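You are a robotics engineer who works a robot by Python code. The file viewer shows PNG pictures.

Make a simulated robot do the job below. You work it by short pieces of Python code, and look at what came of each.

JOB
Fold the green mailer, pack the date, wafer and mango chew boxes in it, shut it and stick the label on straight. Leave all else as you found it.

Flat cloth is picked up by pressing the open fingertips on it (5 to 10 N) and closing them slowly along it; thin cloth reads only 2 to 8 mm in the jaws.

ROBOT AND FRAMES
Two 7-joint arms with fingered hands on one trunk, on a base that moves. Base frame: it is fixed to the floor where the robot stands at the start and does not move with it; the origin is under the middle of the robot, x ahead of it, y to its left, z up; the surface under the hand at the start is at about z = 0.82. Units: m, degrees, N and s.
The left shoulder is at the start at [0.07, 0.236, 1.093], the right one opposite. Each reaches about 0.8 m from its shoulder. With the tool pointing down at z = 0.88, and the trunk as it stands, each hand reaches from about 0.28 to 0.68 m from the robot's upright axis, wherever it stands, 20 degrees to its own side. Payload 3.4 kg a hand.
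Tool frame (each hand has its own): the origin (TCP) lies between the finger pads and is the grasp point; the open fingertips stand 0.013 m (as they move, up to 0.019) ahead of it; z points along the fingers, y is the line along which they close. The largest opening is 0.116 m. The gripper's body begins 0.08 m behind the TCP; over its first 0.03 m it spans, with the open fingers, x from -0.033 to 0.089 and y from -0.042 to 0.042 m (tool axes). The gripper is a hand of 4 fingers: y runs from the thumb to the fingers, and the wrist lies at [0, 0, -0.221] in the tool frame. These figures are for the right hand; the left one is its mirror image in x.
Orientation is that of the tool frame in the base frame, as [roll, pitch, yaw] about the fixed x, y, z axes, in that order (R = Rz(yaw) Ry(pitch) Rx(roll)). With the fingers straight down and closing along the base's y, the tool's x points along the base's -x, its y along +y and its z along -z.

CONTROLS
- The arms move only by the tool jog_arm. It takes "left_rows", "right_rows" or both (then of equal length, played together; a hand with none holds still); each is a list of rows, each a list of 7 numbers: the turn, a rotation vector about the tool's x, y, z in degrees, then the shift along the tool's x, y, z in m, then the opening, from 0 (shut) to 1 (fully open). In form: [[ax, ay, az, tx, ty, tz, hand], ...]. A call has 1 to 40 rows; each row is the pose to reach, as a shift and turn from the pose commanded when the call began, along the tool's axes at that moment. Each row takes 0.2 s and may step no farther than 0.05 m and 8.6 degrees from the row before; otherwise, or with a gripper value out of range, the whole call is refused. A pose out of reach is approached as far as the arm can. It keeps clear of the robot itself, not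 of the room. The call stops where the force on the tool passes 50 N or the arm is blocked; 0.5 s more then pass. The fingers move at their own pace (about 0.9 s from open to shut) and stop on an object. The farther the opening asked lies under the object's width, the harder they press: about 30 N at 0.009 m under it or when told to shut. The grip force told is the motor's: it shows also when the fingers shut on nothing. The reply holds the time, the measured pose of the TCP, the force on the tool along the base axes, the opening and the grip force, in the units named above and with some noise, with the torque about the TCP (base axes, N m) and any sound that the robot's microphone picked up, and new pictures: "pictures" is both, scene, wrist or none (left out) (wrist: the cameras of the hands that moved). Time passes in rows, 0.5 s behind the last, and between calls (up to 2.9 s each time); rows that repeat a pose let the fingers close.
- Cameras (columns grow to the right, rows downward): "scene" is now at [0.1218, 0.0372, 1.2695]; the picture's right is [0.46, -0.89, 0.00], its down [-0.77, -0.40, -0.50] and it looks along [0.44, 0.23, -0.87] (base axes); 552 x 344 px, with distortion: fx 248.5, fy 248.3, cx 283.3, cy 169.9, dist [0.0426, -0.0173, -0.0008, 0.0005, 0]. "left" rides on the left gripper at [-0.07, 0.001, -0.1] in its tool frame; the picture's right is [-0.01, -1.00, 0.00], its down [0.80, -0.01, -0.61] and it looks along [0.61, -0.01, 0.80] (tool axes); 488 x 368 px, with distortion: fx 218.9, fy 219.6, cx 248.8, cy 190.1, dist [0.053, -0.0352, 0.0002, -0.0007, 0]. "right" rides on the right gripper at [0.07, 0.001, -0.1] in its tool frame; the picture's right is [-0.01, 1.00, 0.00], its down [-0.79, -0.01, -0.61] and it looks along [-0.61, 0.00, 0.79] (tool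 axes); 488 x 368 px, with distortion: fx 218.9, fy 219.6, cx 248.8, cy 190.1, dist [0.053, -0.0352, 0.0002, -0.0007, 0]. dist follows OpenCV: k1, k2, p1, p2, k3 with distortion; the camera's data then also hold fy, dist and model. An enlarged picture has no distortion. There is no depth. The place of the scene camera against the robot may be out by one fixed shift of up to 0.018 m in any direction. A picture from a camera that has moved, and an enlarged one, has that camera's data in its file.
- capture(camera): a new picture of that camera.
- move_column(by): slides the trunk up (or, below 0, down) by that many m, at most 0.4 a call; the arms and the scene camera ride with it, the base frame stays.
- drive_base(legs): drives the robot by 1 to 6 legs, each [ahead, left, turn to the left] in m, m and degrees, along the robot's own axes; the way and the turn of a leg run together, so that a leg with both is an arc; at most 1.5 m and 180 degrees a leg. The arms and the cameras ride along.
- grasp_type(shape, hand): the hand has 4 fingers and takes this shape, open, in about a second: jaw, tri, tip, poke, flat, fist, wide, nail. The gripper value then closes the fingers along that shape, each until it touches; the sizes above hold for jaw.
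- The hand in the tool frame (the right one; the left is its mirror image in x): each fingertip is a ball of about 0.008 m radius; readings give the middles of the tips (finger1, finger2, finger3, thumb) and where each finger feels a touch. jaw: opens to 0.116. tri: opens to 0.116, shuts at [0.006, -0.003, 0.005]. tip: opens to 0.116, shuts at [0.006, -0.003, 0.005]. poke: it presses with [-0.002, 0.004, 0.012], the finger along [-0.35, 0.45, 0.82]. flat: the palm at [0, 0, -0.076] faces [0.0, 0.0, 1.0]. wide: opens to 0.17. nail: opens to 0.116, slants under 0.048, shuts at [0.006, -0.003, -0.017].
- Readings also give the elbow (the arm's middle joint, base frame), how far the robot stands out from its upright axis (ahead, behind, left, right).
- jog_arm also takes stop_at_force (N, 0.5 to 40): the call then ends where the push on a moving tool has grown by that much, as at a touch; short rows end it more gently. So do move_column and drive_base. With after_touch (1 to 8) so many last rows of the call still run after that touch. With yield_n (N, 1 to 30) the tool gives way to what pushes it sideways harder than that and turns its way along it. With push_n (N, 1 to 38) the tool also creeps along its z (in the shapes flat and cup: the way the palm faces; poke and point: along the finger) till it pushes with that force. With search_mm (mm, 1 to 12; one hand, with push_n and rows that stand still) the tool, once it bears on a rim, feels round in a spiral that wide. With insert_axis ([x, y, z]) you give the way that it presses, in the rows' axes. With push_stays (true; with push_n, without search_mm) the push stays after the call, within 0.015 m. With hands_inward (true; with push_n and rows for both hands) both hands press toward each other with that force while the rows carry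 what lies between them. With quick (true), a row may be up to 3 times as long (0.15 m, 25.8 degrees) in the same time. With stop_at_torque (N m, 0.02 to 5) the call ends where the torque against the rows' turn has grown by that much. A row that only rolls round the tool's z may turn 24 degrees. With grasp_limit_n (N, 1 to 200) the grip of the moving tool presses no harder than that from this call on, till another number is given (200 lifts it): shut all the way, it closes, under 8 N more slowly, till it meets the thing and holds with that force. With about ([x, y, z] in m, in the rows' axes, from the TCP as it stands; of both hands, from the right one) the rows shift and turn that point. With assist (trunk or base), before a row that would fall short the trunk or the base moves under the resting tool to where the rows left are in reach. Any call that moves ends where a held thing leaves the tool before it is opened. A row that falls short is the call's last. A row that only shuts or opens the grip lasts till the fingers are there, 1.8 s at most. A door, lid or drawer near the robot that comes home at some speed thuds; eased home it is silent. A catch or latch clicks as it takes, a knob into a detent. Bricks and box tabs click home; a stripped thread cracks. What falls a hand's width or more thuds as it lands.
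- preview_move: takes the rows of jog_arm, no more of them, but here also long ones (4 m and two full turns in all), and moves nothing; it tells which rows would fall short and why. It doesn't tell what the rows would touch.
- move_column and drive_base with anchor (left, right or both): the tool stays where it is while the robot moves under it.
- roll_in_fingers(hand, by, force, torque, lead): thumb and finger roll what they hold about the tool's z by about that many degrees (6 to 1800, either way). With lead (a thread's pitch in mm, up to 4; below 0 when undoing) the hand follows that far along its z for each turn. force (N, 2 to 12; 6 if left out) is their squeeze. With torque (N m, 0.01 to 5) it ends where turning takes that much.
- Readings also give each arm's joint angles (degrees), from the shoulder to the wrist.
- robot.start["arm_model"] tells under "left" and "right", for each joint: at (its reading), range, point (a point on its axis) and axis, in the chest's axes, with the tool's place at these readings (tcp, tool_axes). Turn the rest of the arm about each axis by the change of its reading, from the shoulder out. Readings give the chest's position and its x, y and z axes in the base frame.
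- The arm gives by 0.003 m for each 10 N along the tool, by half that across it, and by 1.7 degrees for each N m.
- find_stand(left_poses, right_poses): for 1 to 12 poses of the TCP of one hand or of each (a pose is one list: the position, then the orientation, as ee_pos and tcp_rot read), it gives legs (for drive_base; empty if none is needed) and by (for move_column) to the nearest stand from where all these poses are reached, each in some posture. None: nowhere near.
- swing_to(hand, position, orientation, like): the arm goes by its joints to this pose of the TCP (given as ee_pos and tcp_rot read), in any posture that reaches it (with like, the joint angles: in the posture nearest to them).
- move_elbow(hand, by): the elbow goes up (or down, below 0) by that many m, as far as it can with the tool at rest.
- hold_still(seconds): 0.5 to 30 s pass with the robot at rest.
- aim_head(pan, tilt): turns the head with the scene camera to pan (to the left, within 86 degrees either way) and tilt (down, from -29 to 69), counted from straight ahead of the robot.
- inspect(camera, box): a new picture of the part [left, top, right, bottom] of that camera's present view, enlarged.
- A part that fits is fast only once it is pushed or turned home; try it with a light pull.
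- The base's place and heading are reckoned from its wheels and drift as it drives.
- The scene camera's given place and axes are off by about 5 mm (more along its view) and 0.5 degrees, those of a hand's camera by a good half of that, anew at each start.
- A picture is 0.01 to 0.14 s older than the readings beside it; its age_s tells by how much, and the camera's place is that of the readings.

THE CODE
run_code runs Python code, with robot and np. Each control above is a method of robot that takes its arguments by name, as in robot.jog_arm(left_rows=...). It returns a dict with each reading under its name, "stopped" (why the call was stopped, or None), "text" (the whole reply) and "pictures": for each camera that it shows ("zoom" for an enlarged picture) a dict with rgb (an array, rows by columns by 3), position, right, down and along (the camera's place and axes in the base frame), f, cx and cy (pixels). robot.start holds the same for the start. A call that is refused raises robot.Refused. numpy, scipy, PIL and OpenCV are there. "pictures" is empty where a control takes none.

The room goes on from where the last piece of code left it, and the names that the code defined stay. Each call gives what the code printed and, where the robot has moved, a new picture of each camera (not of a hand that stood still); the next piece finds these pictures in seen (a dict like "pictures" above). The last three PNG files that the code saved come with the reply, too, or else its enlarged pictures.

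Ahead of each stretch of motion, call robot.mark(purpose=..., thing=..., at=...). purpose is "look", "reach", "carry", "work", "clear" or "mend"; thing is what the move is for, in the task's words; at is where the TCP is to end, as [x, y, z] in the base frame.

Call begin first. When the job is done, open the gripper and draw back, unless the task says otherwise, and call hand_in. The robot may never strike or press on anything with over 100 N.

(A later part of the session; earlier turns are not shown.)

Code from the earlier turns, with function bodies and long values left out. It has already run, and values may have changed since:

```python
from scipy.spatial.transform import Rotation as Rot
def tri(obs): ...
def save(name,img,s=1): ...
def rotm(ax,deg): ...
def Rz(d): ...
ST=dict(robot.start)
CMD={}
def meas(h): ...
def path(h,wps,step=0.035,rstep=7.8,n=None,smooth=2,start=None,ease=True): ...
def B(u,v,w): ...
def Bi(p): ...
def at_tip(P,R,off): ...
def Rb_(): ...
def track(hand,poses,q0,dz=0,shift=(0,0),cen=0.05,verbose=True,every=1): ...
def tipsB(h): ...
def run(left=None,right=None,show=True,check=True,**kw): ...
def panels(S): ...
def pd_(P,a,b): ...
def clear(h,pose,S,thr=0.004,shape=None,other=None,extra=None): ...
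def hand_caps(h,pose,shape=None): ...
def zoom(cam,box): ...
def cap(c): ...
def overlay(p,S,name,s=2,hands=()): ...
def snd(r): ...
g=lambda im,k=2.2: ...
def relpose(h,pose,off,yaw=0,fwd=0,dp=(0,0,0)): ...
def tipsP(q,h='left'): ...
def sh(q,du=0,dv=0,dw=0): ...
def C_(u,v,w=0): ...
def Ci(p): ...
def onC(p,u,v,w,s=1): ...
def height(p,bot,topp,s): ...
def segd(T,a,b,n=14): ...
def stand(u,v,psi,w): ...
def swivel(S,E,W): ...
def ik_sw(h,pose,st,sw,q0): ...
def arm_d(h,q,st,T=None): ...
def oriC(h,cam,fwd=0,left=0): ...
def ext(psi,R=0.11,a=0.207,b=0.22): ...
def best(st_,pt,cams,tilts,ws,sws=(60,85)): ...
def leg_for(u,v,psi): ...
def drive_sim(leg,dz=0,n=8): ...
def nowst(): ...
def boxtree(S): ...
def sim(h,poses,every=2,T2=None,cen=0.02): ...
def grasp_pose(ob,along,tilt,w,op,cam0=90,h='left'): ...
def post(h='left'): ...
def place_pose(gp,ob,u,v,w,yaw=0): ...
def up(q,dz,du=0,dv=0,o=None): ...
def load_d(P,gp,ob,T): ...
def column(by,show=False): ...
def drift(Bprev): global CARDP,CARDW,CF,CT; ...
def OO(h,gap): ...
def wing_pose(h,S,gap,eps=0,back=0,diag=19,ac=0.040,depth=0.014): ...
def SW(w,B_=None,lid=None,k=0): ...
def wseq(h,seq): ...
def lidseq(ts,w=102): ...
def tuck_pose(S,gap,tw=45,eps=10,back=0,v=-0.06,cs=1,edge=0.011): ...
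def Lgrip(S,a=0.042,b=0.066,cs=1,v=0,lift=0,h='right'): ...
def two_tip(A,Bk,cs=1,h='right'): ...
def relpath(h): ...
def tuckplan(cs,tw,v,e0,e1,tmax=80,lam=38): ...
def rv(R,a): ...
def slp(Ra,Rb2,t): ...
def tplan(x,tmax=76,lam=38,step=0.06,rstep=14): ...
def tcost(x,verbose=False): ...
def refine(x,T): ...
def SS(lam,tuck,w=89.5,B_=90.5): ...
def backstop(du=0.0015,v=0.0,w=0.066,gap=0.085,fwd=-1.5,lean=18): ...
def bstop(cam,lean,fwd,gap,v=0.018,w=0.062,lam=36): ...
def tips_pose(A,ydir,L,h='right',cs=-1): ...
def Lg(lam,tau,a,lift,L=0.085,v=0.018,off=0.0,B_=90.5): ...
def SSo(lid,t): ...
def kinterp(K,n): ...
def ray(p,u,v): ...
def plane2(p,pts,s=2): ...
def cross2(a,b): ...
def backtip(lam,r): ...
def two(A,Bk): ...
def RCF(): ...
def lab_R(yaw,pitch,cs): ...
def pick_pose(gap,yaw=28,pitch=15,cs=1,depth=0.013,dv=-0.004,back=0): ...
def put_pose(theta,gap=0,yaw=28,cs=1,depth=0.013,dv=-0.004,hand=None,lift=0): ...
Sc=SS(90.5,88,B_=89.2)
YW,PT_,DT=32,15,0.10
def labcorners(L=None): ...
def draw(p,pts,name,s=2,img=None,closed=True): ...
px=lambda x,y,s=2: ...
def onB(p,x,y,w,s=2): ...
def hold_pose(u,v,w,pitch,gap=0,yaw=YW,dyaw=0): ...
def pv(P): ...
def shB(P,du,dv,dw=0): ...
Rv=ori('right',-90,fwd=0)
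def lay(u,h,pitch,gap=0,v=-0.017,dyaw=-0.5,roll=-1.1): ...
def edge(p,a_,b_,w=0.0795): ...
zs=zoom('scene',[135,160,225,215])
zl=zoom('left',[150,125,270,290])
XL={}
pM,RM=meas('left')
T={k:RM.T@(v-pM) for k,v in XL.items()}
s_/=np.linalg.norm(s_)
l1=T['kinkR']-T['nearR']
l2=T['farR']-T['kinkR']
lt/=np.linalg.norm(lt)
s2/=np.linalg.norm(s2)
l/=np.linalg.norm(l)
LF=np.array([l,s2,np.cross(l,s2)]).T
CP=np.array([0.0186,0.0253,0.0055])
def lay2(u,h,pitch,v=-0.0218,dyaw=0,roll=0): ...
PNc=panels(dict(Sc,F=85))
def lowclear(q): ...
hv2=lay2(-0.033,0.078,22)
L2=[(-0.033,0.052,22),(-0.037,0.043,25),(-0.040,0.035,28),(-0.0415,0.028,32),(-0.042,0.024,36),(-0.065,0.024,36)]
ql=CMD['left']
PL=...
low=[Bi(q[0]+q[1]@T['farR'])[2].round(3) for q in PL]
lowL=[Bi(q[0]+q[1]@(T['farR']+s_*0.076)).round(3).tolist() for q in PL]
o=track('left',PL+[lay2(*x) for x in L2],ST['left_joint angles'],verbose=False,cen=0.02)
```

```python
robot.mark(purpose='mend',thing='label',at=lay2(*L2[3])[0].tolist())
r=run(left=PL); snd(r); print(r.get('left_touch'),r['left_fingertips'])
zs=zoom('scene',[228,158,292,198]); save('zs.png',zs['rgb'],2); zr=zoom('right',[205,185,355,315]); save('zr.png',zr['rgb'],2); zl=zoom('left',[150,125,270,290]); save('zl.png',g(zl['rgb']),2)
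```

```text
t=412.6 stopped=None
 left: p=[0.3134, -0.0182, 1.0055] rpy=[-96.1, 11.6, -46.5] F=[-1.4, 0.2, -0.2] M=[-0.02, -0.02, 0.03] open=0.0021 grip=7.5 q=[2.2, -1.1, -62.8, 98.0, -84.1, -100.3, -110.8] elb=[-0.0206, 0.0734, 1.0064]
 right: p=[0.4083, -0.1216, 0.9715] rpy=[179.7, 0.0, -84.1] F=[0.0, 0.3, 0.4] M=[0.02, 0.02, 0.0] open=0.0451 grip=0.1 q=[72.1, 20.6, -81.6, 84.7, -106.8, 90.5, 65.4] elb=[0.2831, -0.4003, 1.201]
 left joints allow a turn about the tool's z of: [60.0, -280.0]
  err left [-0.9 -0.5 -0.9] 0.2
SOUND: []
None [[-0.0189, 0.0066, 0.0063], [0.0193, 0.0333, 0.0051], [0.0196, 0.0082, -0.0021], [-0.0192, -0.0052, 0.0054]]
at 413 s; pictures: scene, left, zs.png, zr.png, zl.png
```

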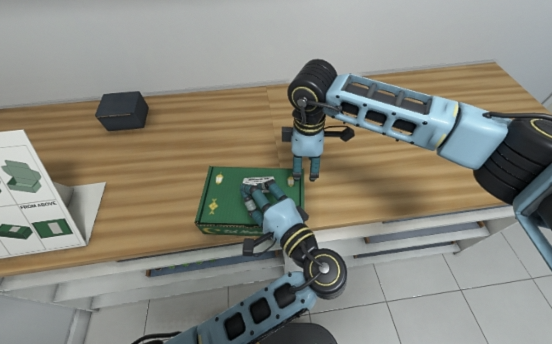

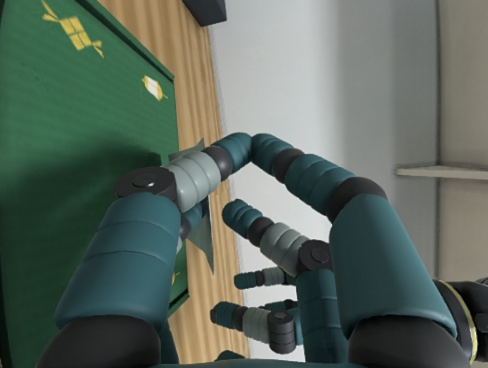

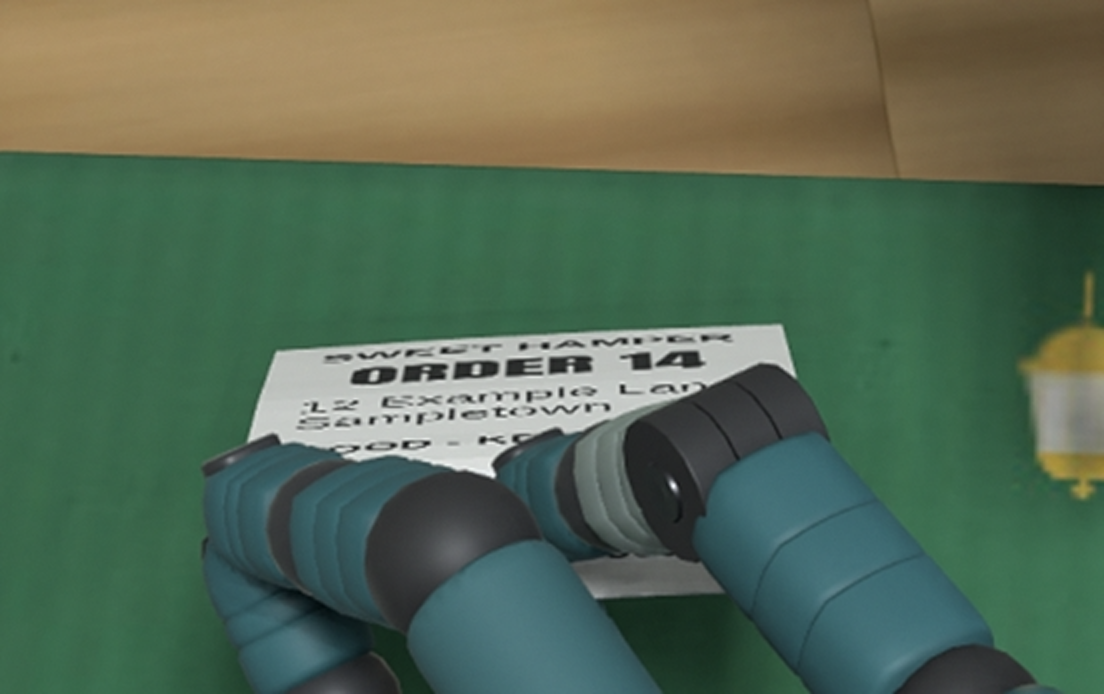

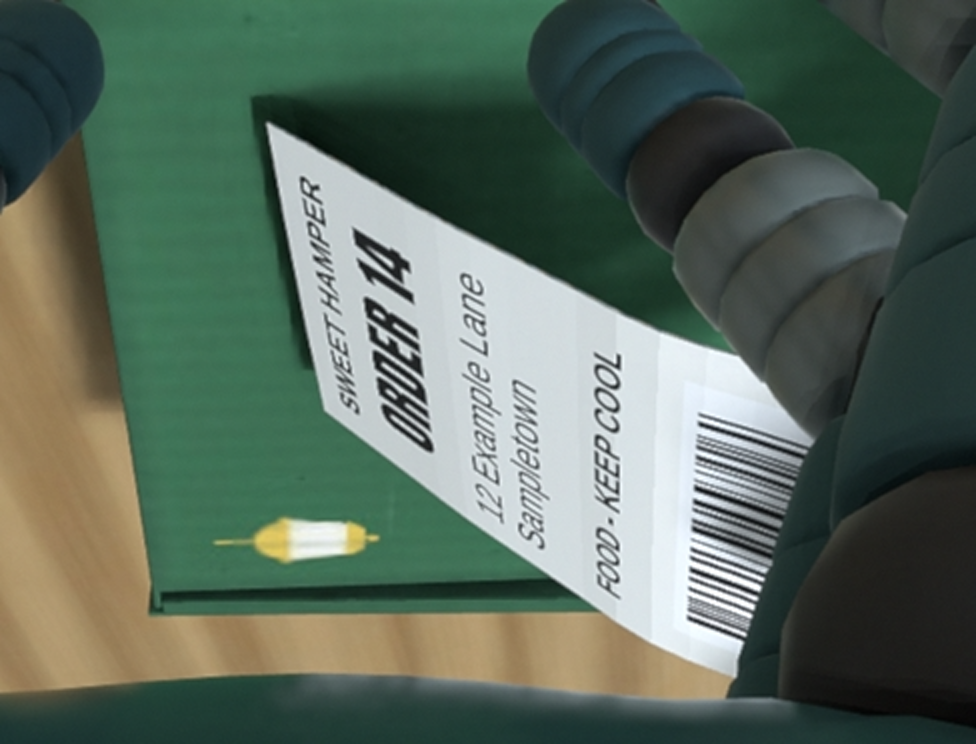

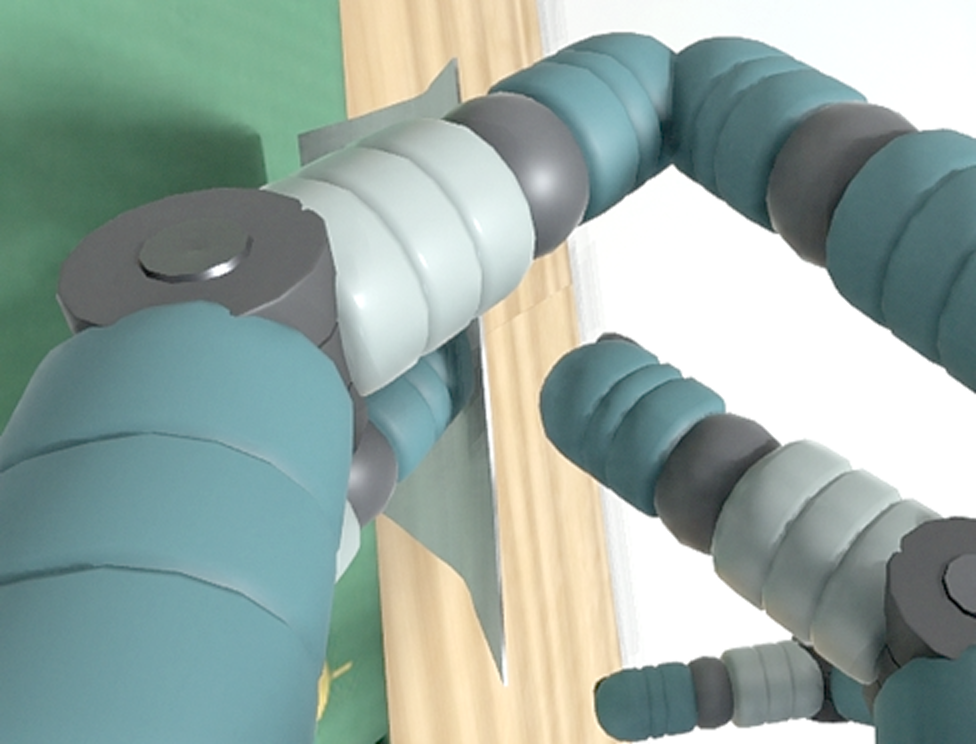

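```python
XL={}
for k,obs_ in (('farL',[(zs,276,351),(zr,325,410),(zl,299,134)]),('farR',[(zs,782,324),(zr,266,122)]),('kinkL',[(zr,654,642),(zl,428,93)]),('kinkR',[(zr,660,329),(zl,461,573)])):
    X_,e_=tri([(p,*px(x,y)) for p,x,y in obs_]); XL[k]=Bi(X_); print(k,XL[k].round(4),e_.round(4))
X_,e_=tri([(zs,*px(276,351)),(zr,*px(325,410))]); XL['farL']=Bi(X_); print(XL['farL'].round(4))
for a_,b_ in (('farL','farR'),('kinkL','kinkR')):
    d=XL[a_]-XL[b_]; print(a_,'len',np.linalg.norm(d).round(4),'yaw',np.degrees(np.arctan2(-d[0],d[1])).round(2),'roll',np.degrees(np.arctan2(d[2],d[1])).round(2))
fm=(XL['farL']+XL['farR'])/2; km=(XL['kinkL']+XL['kinkR'])/2; d=fm-km; print('far mid',fm.round(4),'kink mid',km.round(4),'len',np.linalg.norm(d).round(4),'yaw',np.degrees(np.arctan2(d[1],d[0])).round(2),'pitch',np.degrees(np.arctan2(-d[2],d[0])).round(1))
pM,RM=meas('left'); cp=Bi(pM+RM@CP); print('contact',cp.round(4),'chord',(fm-cp).round(4),np.linalg.norm(fm-cp))
```

```text
farL [0.0372 0.0283 0.0914] [0.001  0.0013 0.0018]
farR [ 0.0469 -0.0493  0.0877] [0.0005 0.0005]
kinkL [-0.0182  0.0194  0.146 ] [0.0017 0.0017]
kinkR [-0.0081 -0.0564  0.1411] [0.0017 0.0017]
[0.0371 0.0271 0.0914]
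farL len 0.0771 yaw 7.31 roll 2.75
kinkL len 0.0766 yaw 7.61 roll 3.66
far mid [ 0.042  -0.0111  0.0895] kink mid [-0.0131 -0.0185  0.1435] len 0.0775 yaw 7.65 pitch 44.4
contact [-0.0339 -0.0222  0.1565] chord [ 0.0759  0.0111 -0.067 ] 0.10183470880384754
at 413 s; pictures: none, as the robot has not moved
```

```python
sv=(XL['farL']-XL['farR']+XL['kinkL']-XL['kinkR']); sv/=np.linalg.norm(sv); ch=fm-km; ch/=np.linalg.norm(ch)
er=ch@sv; ch2=ch-sv*er/2; sv2=sv-ch*er/2; ch2/=np.linalg.norm(ch2); sv2/=np.linalg.norm(sv2); print('non-orth deg',np.degrees(er))
pt=np.radians(44.4); Fm=np.array([ch2,sv2,np.cross(ch2,sv2)]).T; Fd=np.array([[np.cos(pt),0,-np.sin(pt)],[0,1,0],[np.sin(pt),0,np.cos(pt)]]).T
Qc=Rot.from_matrix(Fd@Fm.T); print(np.degrees(Qc.as_rotvec()).round(2)); Qc=Qc.as_matrix(); chord=Qc@(fm-cp); print('chord',chord.round(4))
R22=Qc@Rb_().T@CMD['left'][1]
def lay3(u,h,dp,v=None,dyaw=0):
    R=Rb_()@Rz(dyaw)@rotm([0,1,0],dp)@R22
    return (at_tip(B(u,(-0.020-chord[1]) if v is None else v,0.0795+h),R,CP),R,0.0)
u0=0.0565-chord[0]; h0=-chord[2]; Rr=np.hypot(chord[0],chord[2]); ua=lambda h:0.0565-np.sqrt(Rr**2-h**2)+0.0008
A=lay3(u0+0.0008,h0+0.009,0)
P=path('left',[A],n=3,ease=False)+[lay3(u0+0.0008,h0+0.005,0),lay3(u0+0.0008,h0+0.001,0),lay3(ua(h0-0.004),h0-0.004,0),lay3(ua(h0-0.009),h0-0.009,0.5),lay3(ua(h0-0.013),h0-0.013,1)]
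L3=[(0.048,2.5),(0.042,4.5),(0.036,7),(0.031,10),(0.028,12)]
print(pv(P+[lay3(ua(h),h,dp) for h,dp in L3]),[lowclear(lay3(ua(h),h,dp)) for h,dp in L3])
r=run(left=P); snd(r); print(r.get('left_touch'),r['left_fingertips'])
zs=zoom('scene',[222,158,298,206]); save('zs.png',zs['rgb'],2); zr=zoom('right',[195,175,355,315]); save('zr.png',zr['rgb'],2); zl=zoom('left',[150,125,270,290]); save('zl.png',g(zl['rgb']),2)
```

```text
non-orth deg -2.074665697897987
[-2.46  0.1  -6.71]
chord [ 0.0764 -0.0007 -0.0673]
every row is in reach [(np.float64(19.3), 'f2prox', 'F'), (np.float64(14.3), 'f2prox', 'F'), (np.float64(10.1), 'f2prox', 'F'), (np.float64(7.6), 'f2prox', 'F'), (np.float64(6.5), 'f2prox', 'F')]
t=414.6 stopped=None
 left: p=[0.318, -0.0145, 0.9839] rpy=[-98.8, 10.1, -53.4] F=[0.2, 0.1, -0.1] M=[0.02, 0.0, 0.01] open=0.0021 grip=8.2 q=[0.6, 4.5, -62.5, 101.6, -79.4, -93.7, -107.7] elb=[-0.0308, 0.0991, 1.0048]
 right: p=[0.4083, -0.1216, 0.9716] rpy=[179.7, 0.0, -84.1] F=[0.6, 0.5, 0.1] M=[0.02, 0.0, 0.01] open=0.0451 grip=0.1 q=[72.1, 20.6, -81.6, 84.7, -106.8, 90.5, 65.4] elb=[0.2831, -0.4003, 1.201]
 left joints allow a turn about the tool's z of: [70.0, -280.0]
  err left [-1.6 -2.3  1.4] 0.3
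SOUND: []
None [[-0.0189, 0.0066, 0.0063], [0.0193, 0.0333, 0.0051], [0.0196, 0.0082, -0.0021], [-0.0192, -0.0052, 0.0054]]
at 415 s; pictures: scene, left, zs.png, zr.png, zl.png
```

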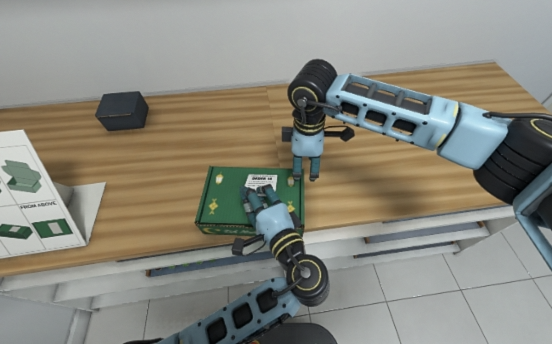

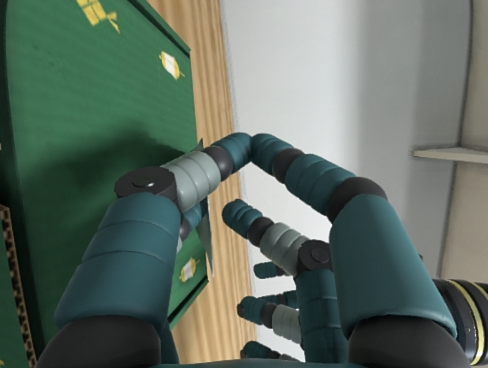

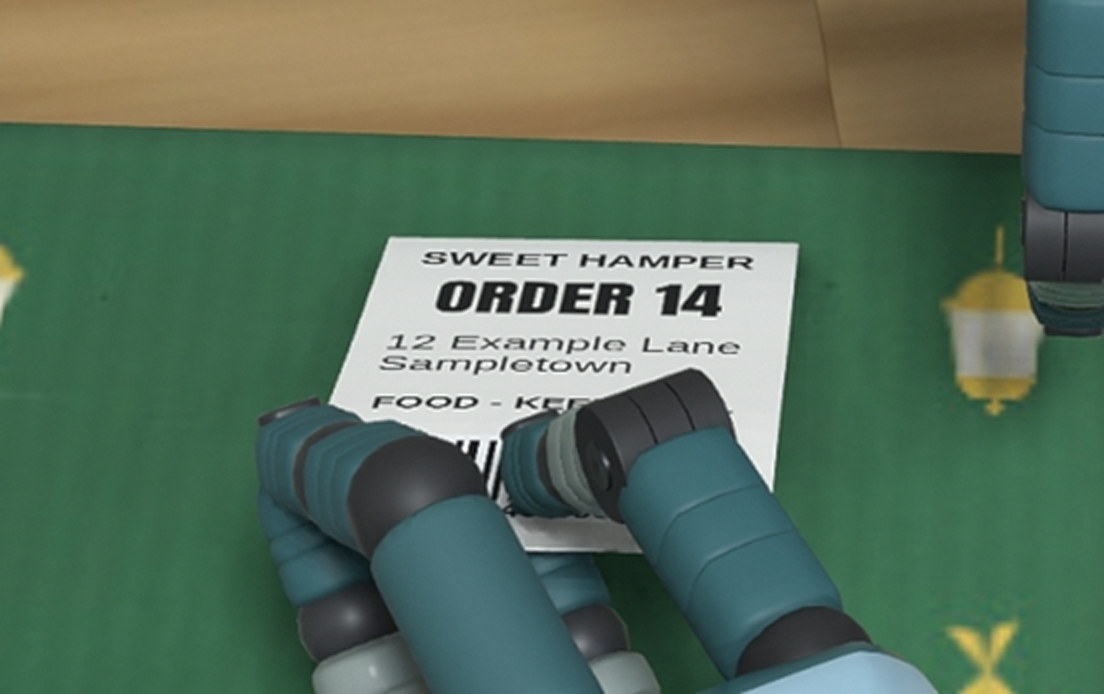

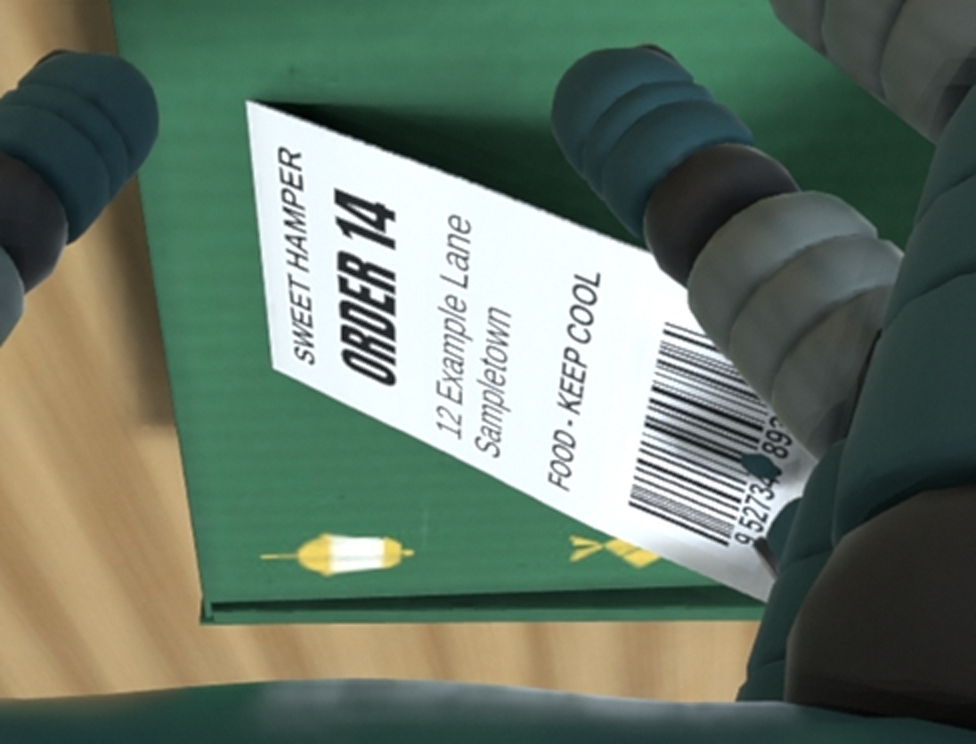

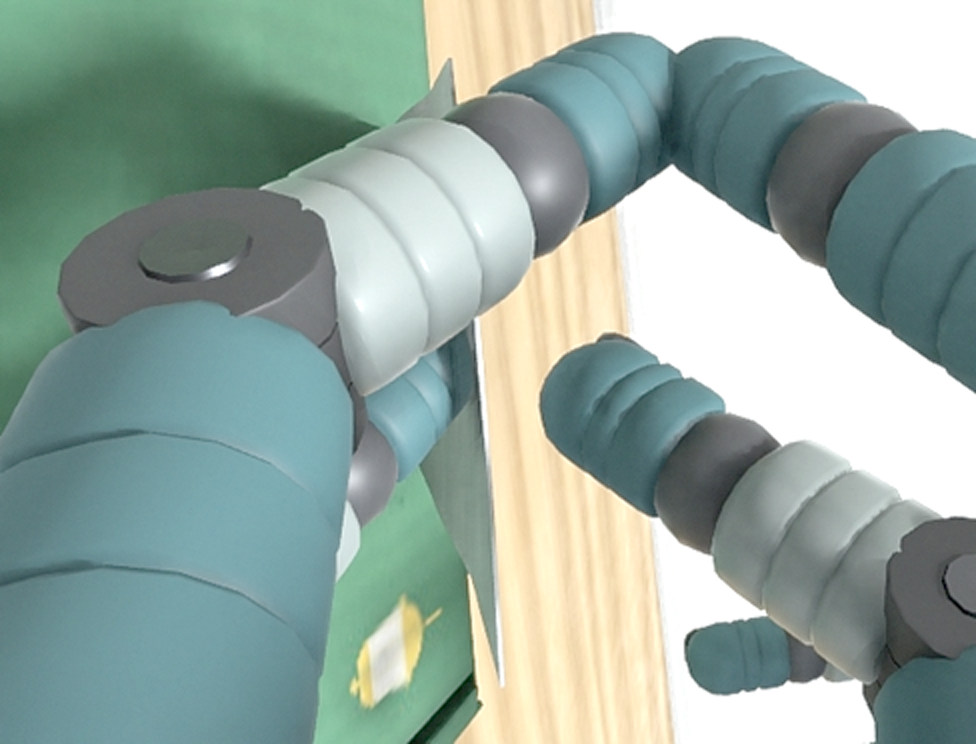

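```python
print('scene label',edge(zs,(389,237),(799,243)),'lid',edge(zs,(5,122),(1015,153)))
print('right label',edge(zr,(273,368),(246,101)),'lid',edge(zr,(202,590),(114,10)))
for k,a_,b_ in (('FOOD F',(375,402),(561,490)),):
    X_,e_=tri([(zs,*px(*a_)),(zr,*px(*b_))]); print(k,Bi(X_).round(4),e_.round(4))
pM,RM=meas('left'); print(Bi(pM+RM@CP).round(4))
zb=zoom('scene',[180,155,316,245]); overlay(zb,Sc,'zb.png')
```

```text
scene label (array([0.0579, 0.0189]), array([ 0.0589, -0.0583]), 'yaw', np.float64(0.76)) lid (array([0.082 , 0.0958]), array([ 0.0807, -0.0985]), 'yaw', np.float64(-0.39))
right label (array([0.057 , 0.0181]), array([ 0.0582, -0.059 ]), 'yaw', np.float64(0.91)) lid (array([0.0812, 0.1115]), array([ 0.0803, -0.0797]), 'yaw', np.float64(-0.27))
FOOD F [-0.0014  0.0097  0.1177] [0.0007 0.0007]
[-0.0307 -0.0214  0.1352]
at 415 s; pictures: zb.png
```

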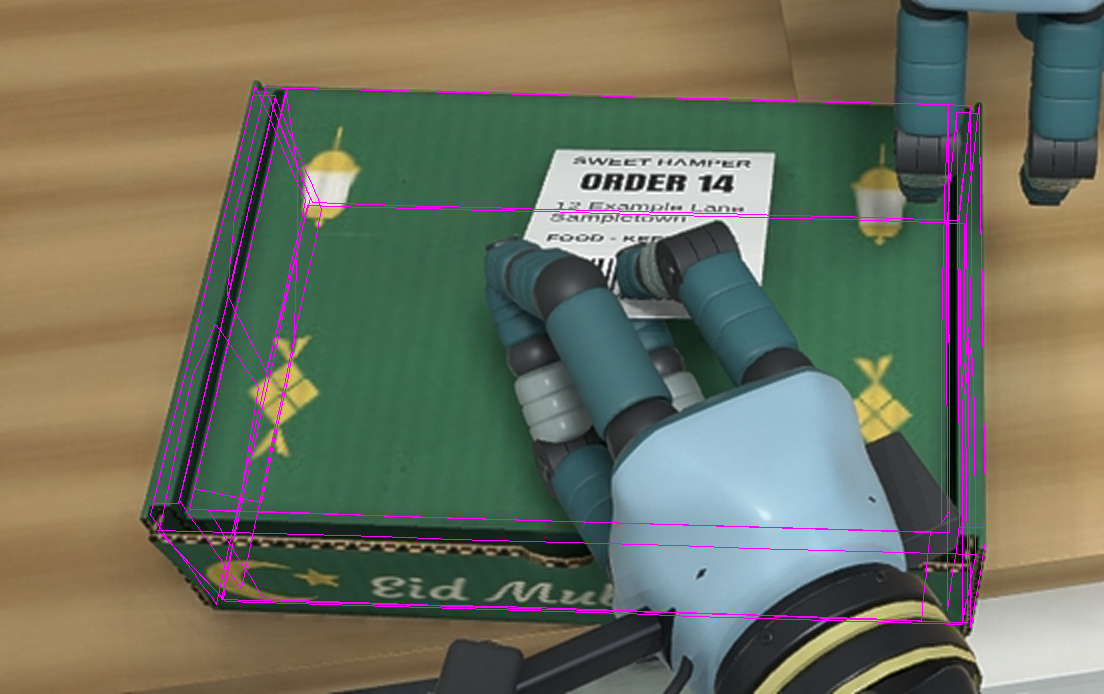

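```python
P=[lay3(ua(h)-0.0008,h,dp,v=vv,dyaw=dy) for (h,dp),vv,dy in zip(L3,(-0.0185,-0.018,-0.0178,-0.0178,-0.0178),(-0.5,-1,-1.15,-1.15,-1.15))]; P+=[P[-1]]*2
pinq=(B(0.037,-0.019,0.0795+0.013),Rv,OO('right',0.006))
PR=path('right',[sh(pinq,dw=0.034,dv=-0.03),sh(pinq,dw=0.016)],n=7)
qo=(P[-1][0]+P[-1][1]@np.array([0,0.016,-0.007]),P[-1][1],0.0)
print([clear('right',q,Sc,0.004,other=hand_caps('left',p)) for q,p in zip(PR+[pinq],P+[P[-1]])])
r=run(P,PR); snd(r); print(r.get('left_touch'),r.get('right_touch'),tipsB('right').round(4),tipsB('left').round(4))
zs=zoom('scene',[222,158,298,206]); save('zs.png',zs['rgb'],2); pr=cap('right'); save('r.png',pr['rgb'],2); zl=zoom('left',[130,110,310,320]); save('zl.png',g(zl['rgb']),2)
```

```text
['', '', '', '', '', '', '', 'f1tip/lid:-0.4 f2tip/lid:-0.4 f3tip/lid:-0.4 thtip/lid:-0.4']
t=416.6 stopped=None
 left: p=[0.3122, -0.0124, 0.9579] rpy=[-108.3, 15.6, -57.0] F=[-0.9, -0.3, -0.7] M=[0.0, -0.01, 0.0] open=0.0 grip=0.1 q=[-1.8, 4.2, -60.3, 104.0, -72.2, -93.0, -115.3] elb=[-0.0424, 0.0948, 1.0052]
 right: p=[0.3936, -0.0164, 0.9282] rpy=[179.7, -0.1, -84.1] F=[0.2, -0.3, -0.7] M=[0.02, 0.0, 0.01] open=0.0052 grip=0.1 q=[70.1, -2.0, -85.1, 60.5, -110.0, 85.2, 65.2] elb=[0.2711, -0.2919, 1.1889]
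 left joints allow a turn about the tool's z of: [70.0, -290.0]
 right joints allow a turn about the tool's z of: [110.0, -230.0]
  err left [-0.5 -1.   0.6] 0.3
  err right [-1.  -1.2 -0.3] 0.3
SOUND: []
None None [[ 0.0259 -0.0394  0.1041]
 [ 0.0259 -0.0013  0.1037]
 [ 0.0462 -0.0014  0.1044]
 [ 0.0467 -0.039   0.1033]] [[-0.0514  0.0124  0.1355]
 [-0.0375 -0.0201  0.1198]
 [-0.0322 -0.0224  0.1354]
 [-0.0461  0.0107  0.1469]]
at 417 s; pictures: scene, right, left, zs.png, r.png, zl.png
```

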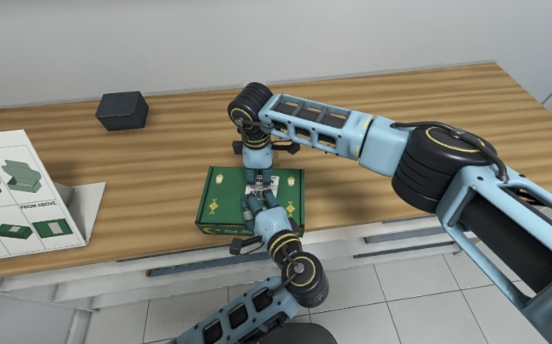

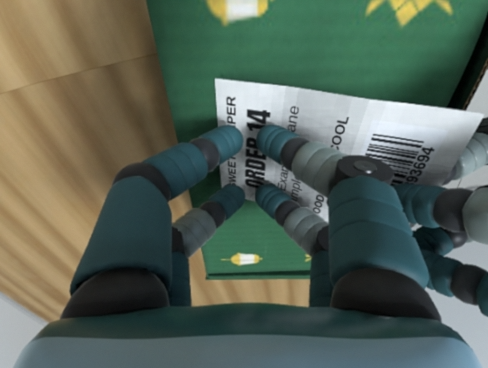

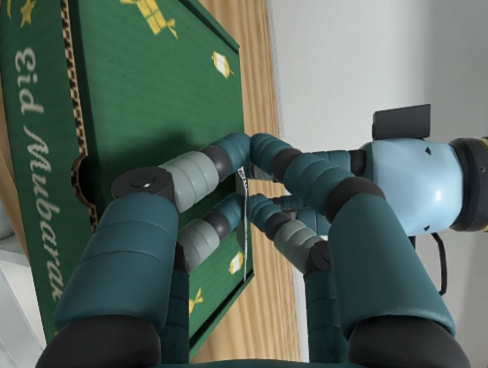

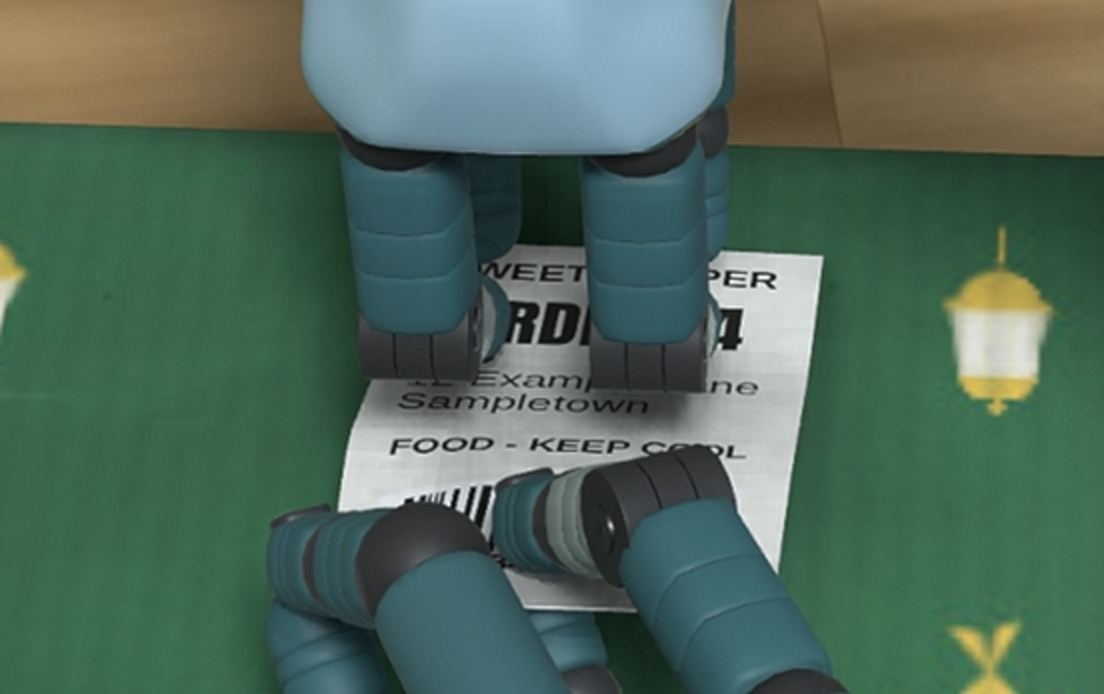

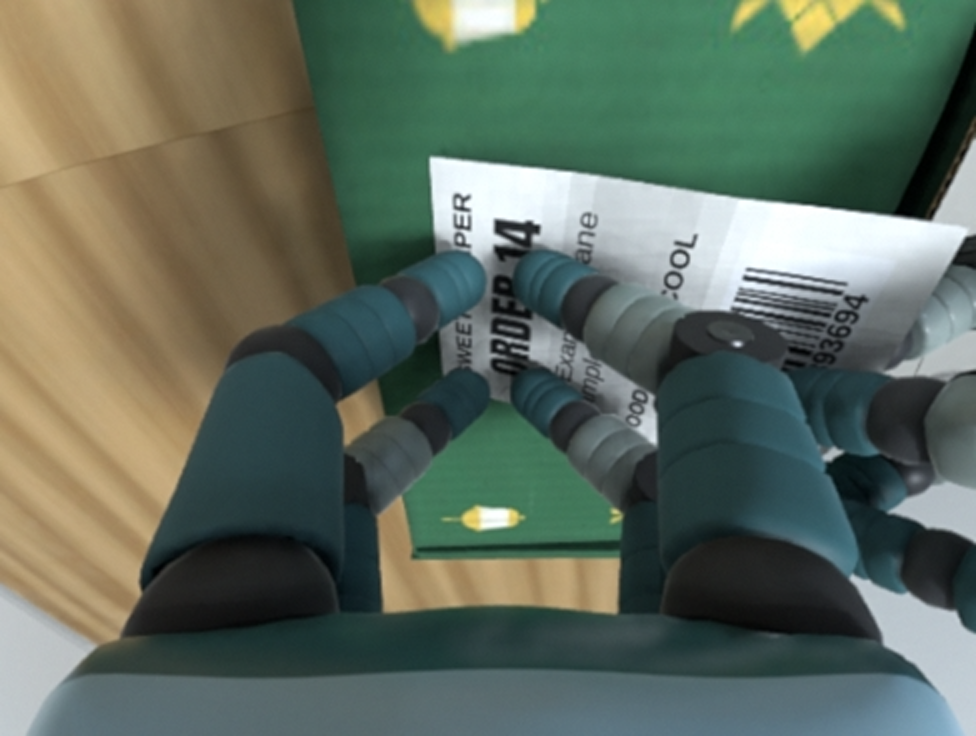

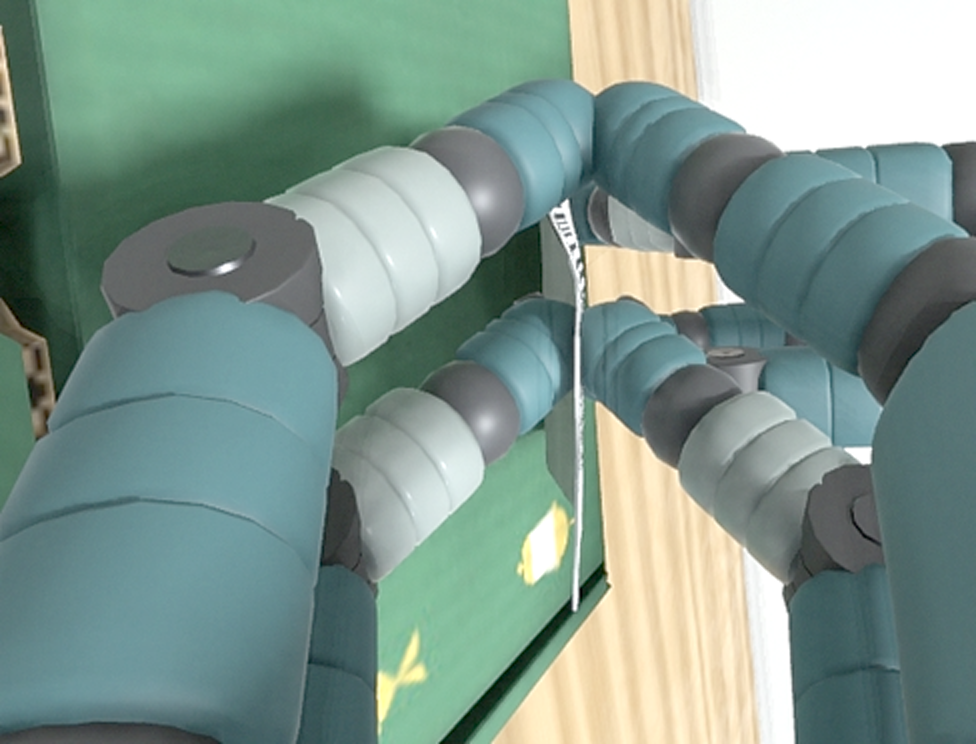

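```python
zs=zoom('scene',[222,158,298,206]); save('zs.png',zs['rgb'],2); pr=cap('right'); save('r.png',pr['rgb'],2); zl=zoom('left',[130,110,310,320]); save('zl.png',g(zl['rgb']),2)
```

```text
at 417 s; pictures: zs.png, r.png, zl.png
```

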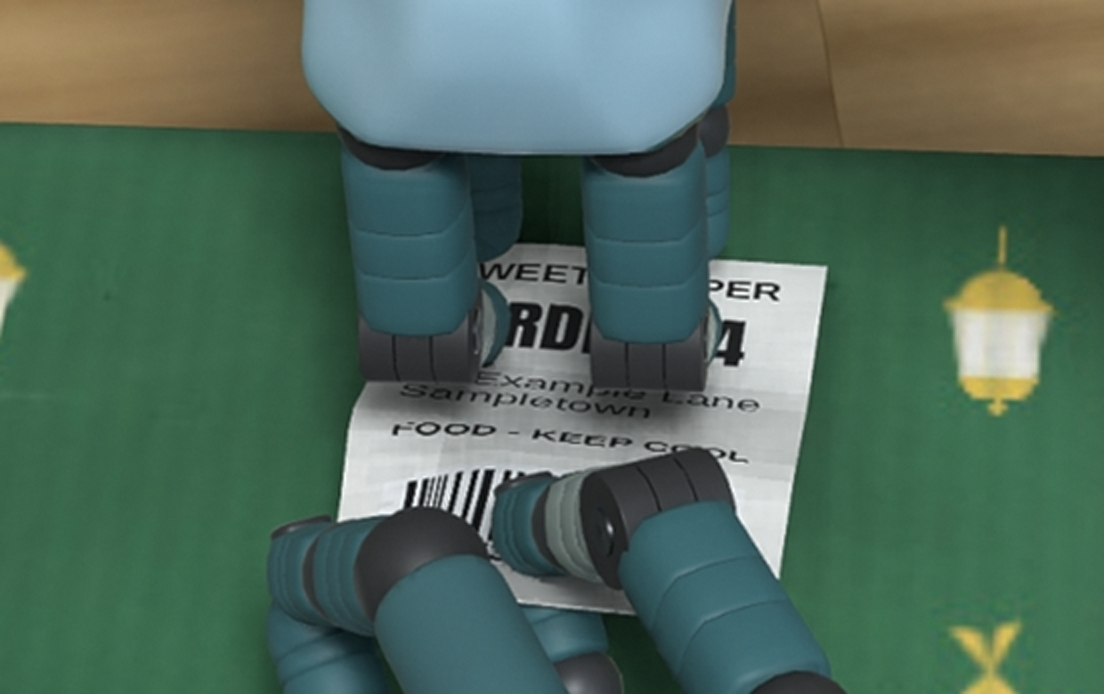

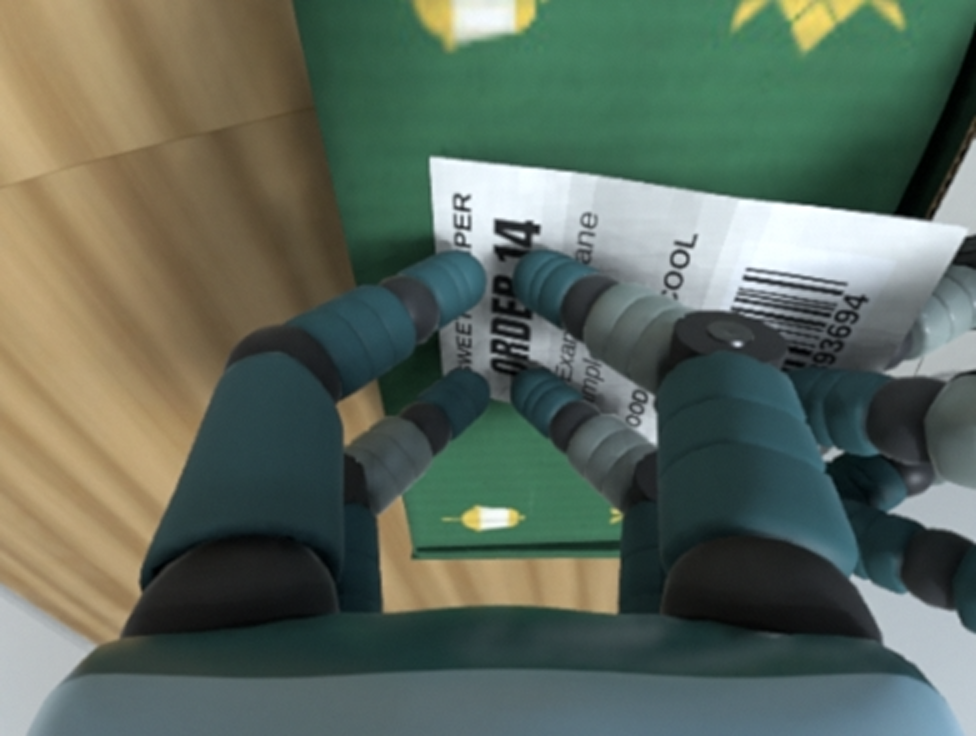

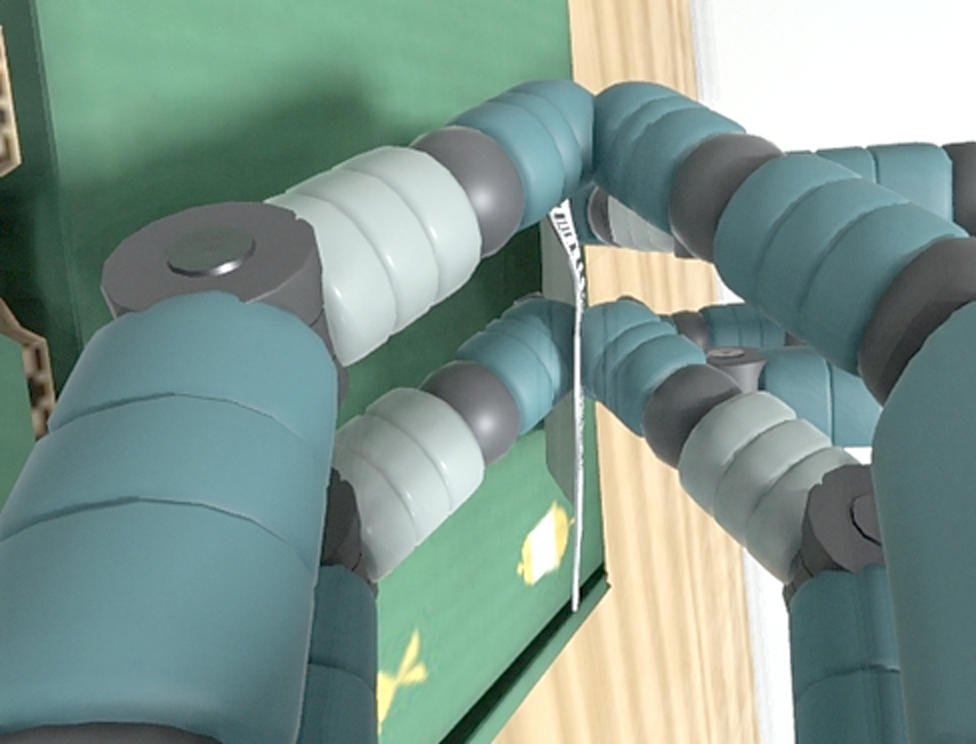

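```python
zl2=zoom('left',[150,120,310,320]); save('zl.png',g(zl2['rgb']),2)
pM,RM=meas('left')
for k,obs_ in (('nearR',[(pr,969,227),(zl,575,610)]),('farR',[(pr,429,156),(zs,827,266)])):
    X_,e_=tri([(p,*px(x,y)) for p,x,y in obs_]); print(k,Bi(X_).round(4),e_.round(4),(RM.T@(X_-pM)).round(4))
for nm,xy in (('first',(553,608)),):
    o_,w_=ray(zl2,*px(*xy)); print(nm,(RM.T@w_).round(4))
o_,w_=ray(zl,*px(575,610)); print('now',(RM.T@w_).round(4))
print('right edge',onB(pr,429,156,0.0795).round(4),onB(pr,570,172,0.0795).round(4),edge(pr,(444,372),(429,156)))
```

```text
nearR [-0.0474 -0.0606  0.1326] [0.0016 0.0016] [ 0.0457  0.0015 -0.0274]
farR [ 0.0539 -0.0638  0.0793] [0.0006 0.0006] [0.1071 0.0098 0.0688]
first [ 0.8635 -0.0061  0.5043]
now [0.8609 0.0055 0.5087]
right edge [ 0.0537 -0.0645  0.0795] [ 0.0153 -0.0602  0.0795] (array([0.056 , 0.0073]), array([ 0.0537, -0.0645]), 'yaw', np.float64(-1.81))
at 417 s; pictures: zl.png
```

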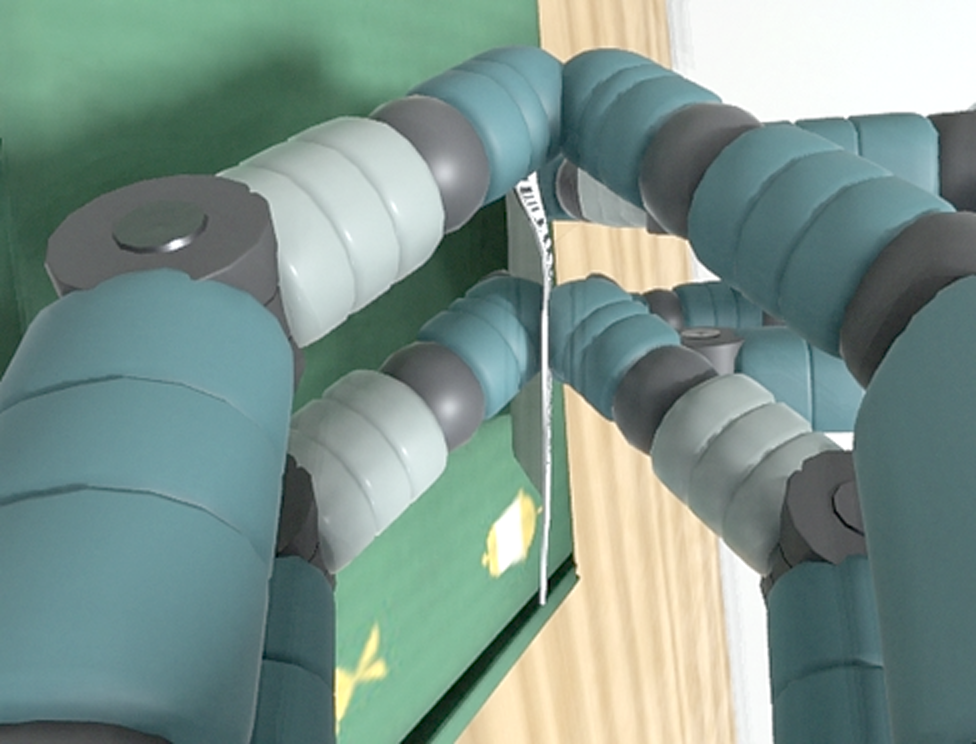

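```python
tq=lay(-0.0402,0.027,33,v=-0.0165,dyaw=-0.3)
mid=lay(-0.0378,0.038,29,v=-0.018,dyaw=-0.3); mid=(mid[0],slp(CMD['left'][1],tq[1],0.55),0.0)
P=path('left',[mid,tq],n=6)
print([clear('left',q,Sc,0.004) for q in P[-2:]])
r=run(left=P); snd(r); print(r.get('left_touch'),r.get('right_touch'),r['left_fingertips'])
zs=zoom('scene',[222,158,298,206]); save('zs.png',zs['rgb'],2); pr=cap('right'); save('r.png',pr['rgb'],2); zl=zoom('left',[150,120,310,320]); save('zl.png',g(zl['rgb']),2)
```

```text
['', 'f2prox/F:3.8']
t=418.8 stopped=None
 left: p=[0.3046, -0.0079, 0.9344] rpy=[-119.3, 15.8, -56.6] F=[0.8, 0.1, -0.2] M=[0.0, 0.0, 0.01] open=0.0 grip=8.1 q=[-3.8, 1.4, -56.0, 105.2, -64.9, -94.7, -119.0] elb=[-0.0507, 0.0825, 1.0046]
 right: p=[0.3938, -0.0164, 0.9282] rpy=[179.7, -0.1, -84.1] F=[0.4, -0.7, -0.8] M=[0.0, 0.01, -0.02] open=0.0052 grip=0.1 q=[70.1, -1.9, -85.1, 60.6, -110.1, 85.1, 65.2] elb=[0.2711, -0.2919, 1.1889]
 left_touch: [None, [0.018, 0.0032, 0.0039], [0.019, 0.0022, 0.0035], None]
 left joints allow a turn about the tool's z of: [70.0, -120.0]
  err left [0.  0.2 0.6] 0.2
SOUND: []
[None, [0.018, 0.0032, 0.0039], [0.019, 0.0022, 0.0035], None] None [[-0.0194, 0.0066, 0.005], [0.019, 0.0081, 0.0037], [0.019, -0.0034, 0.004], [-0.019, -0.0052, 0.0053]]
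at 419 s; pictures: scene, left, zs.png, r.png, zl.png
```

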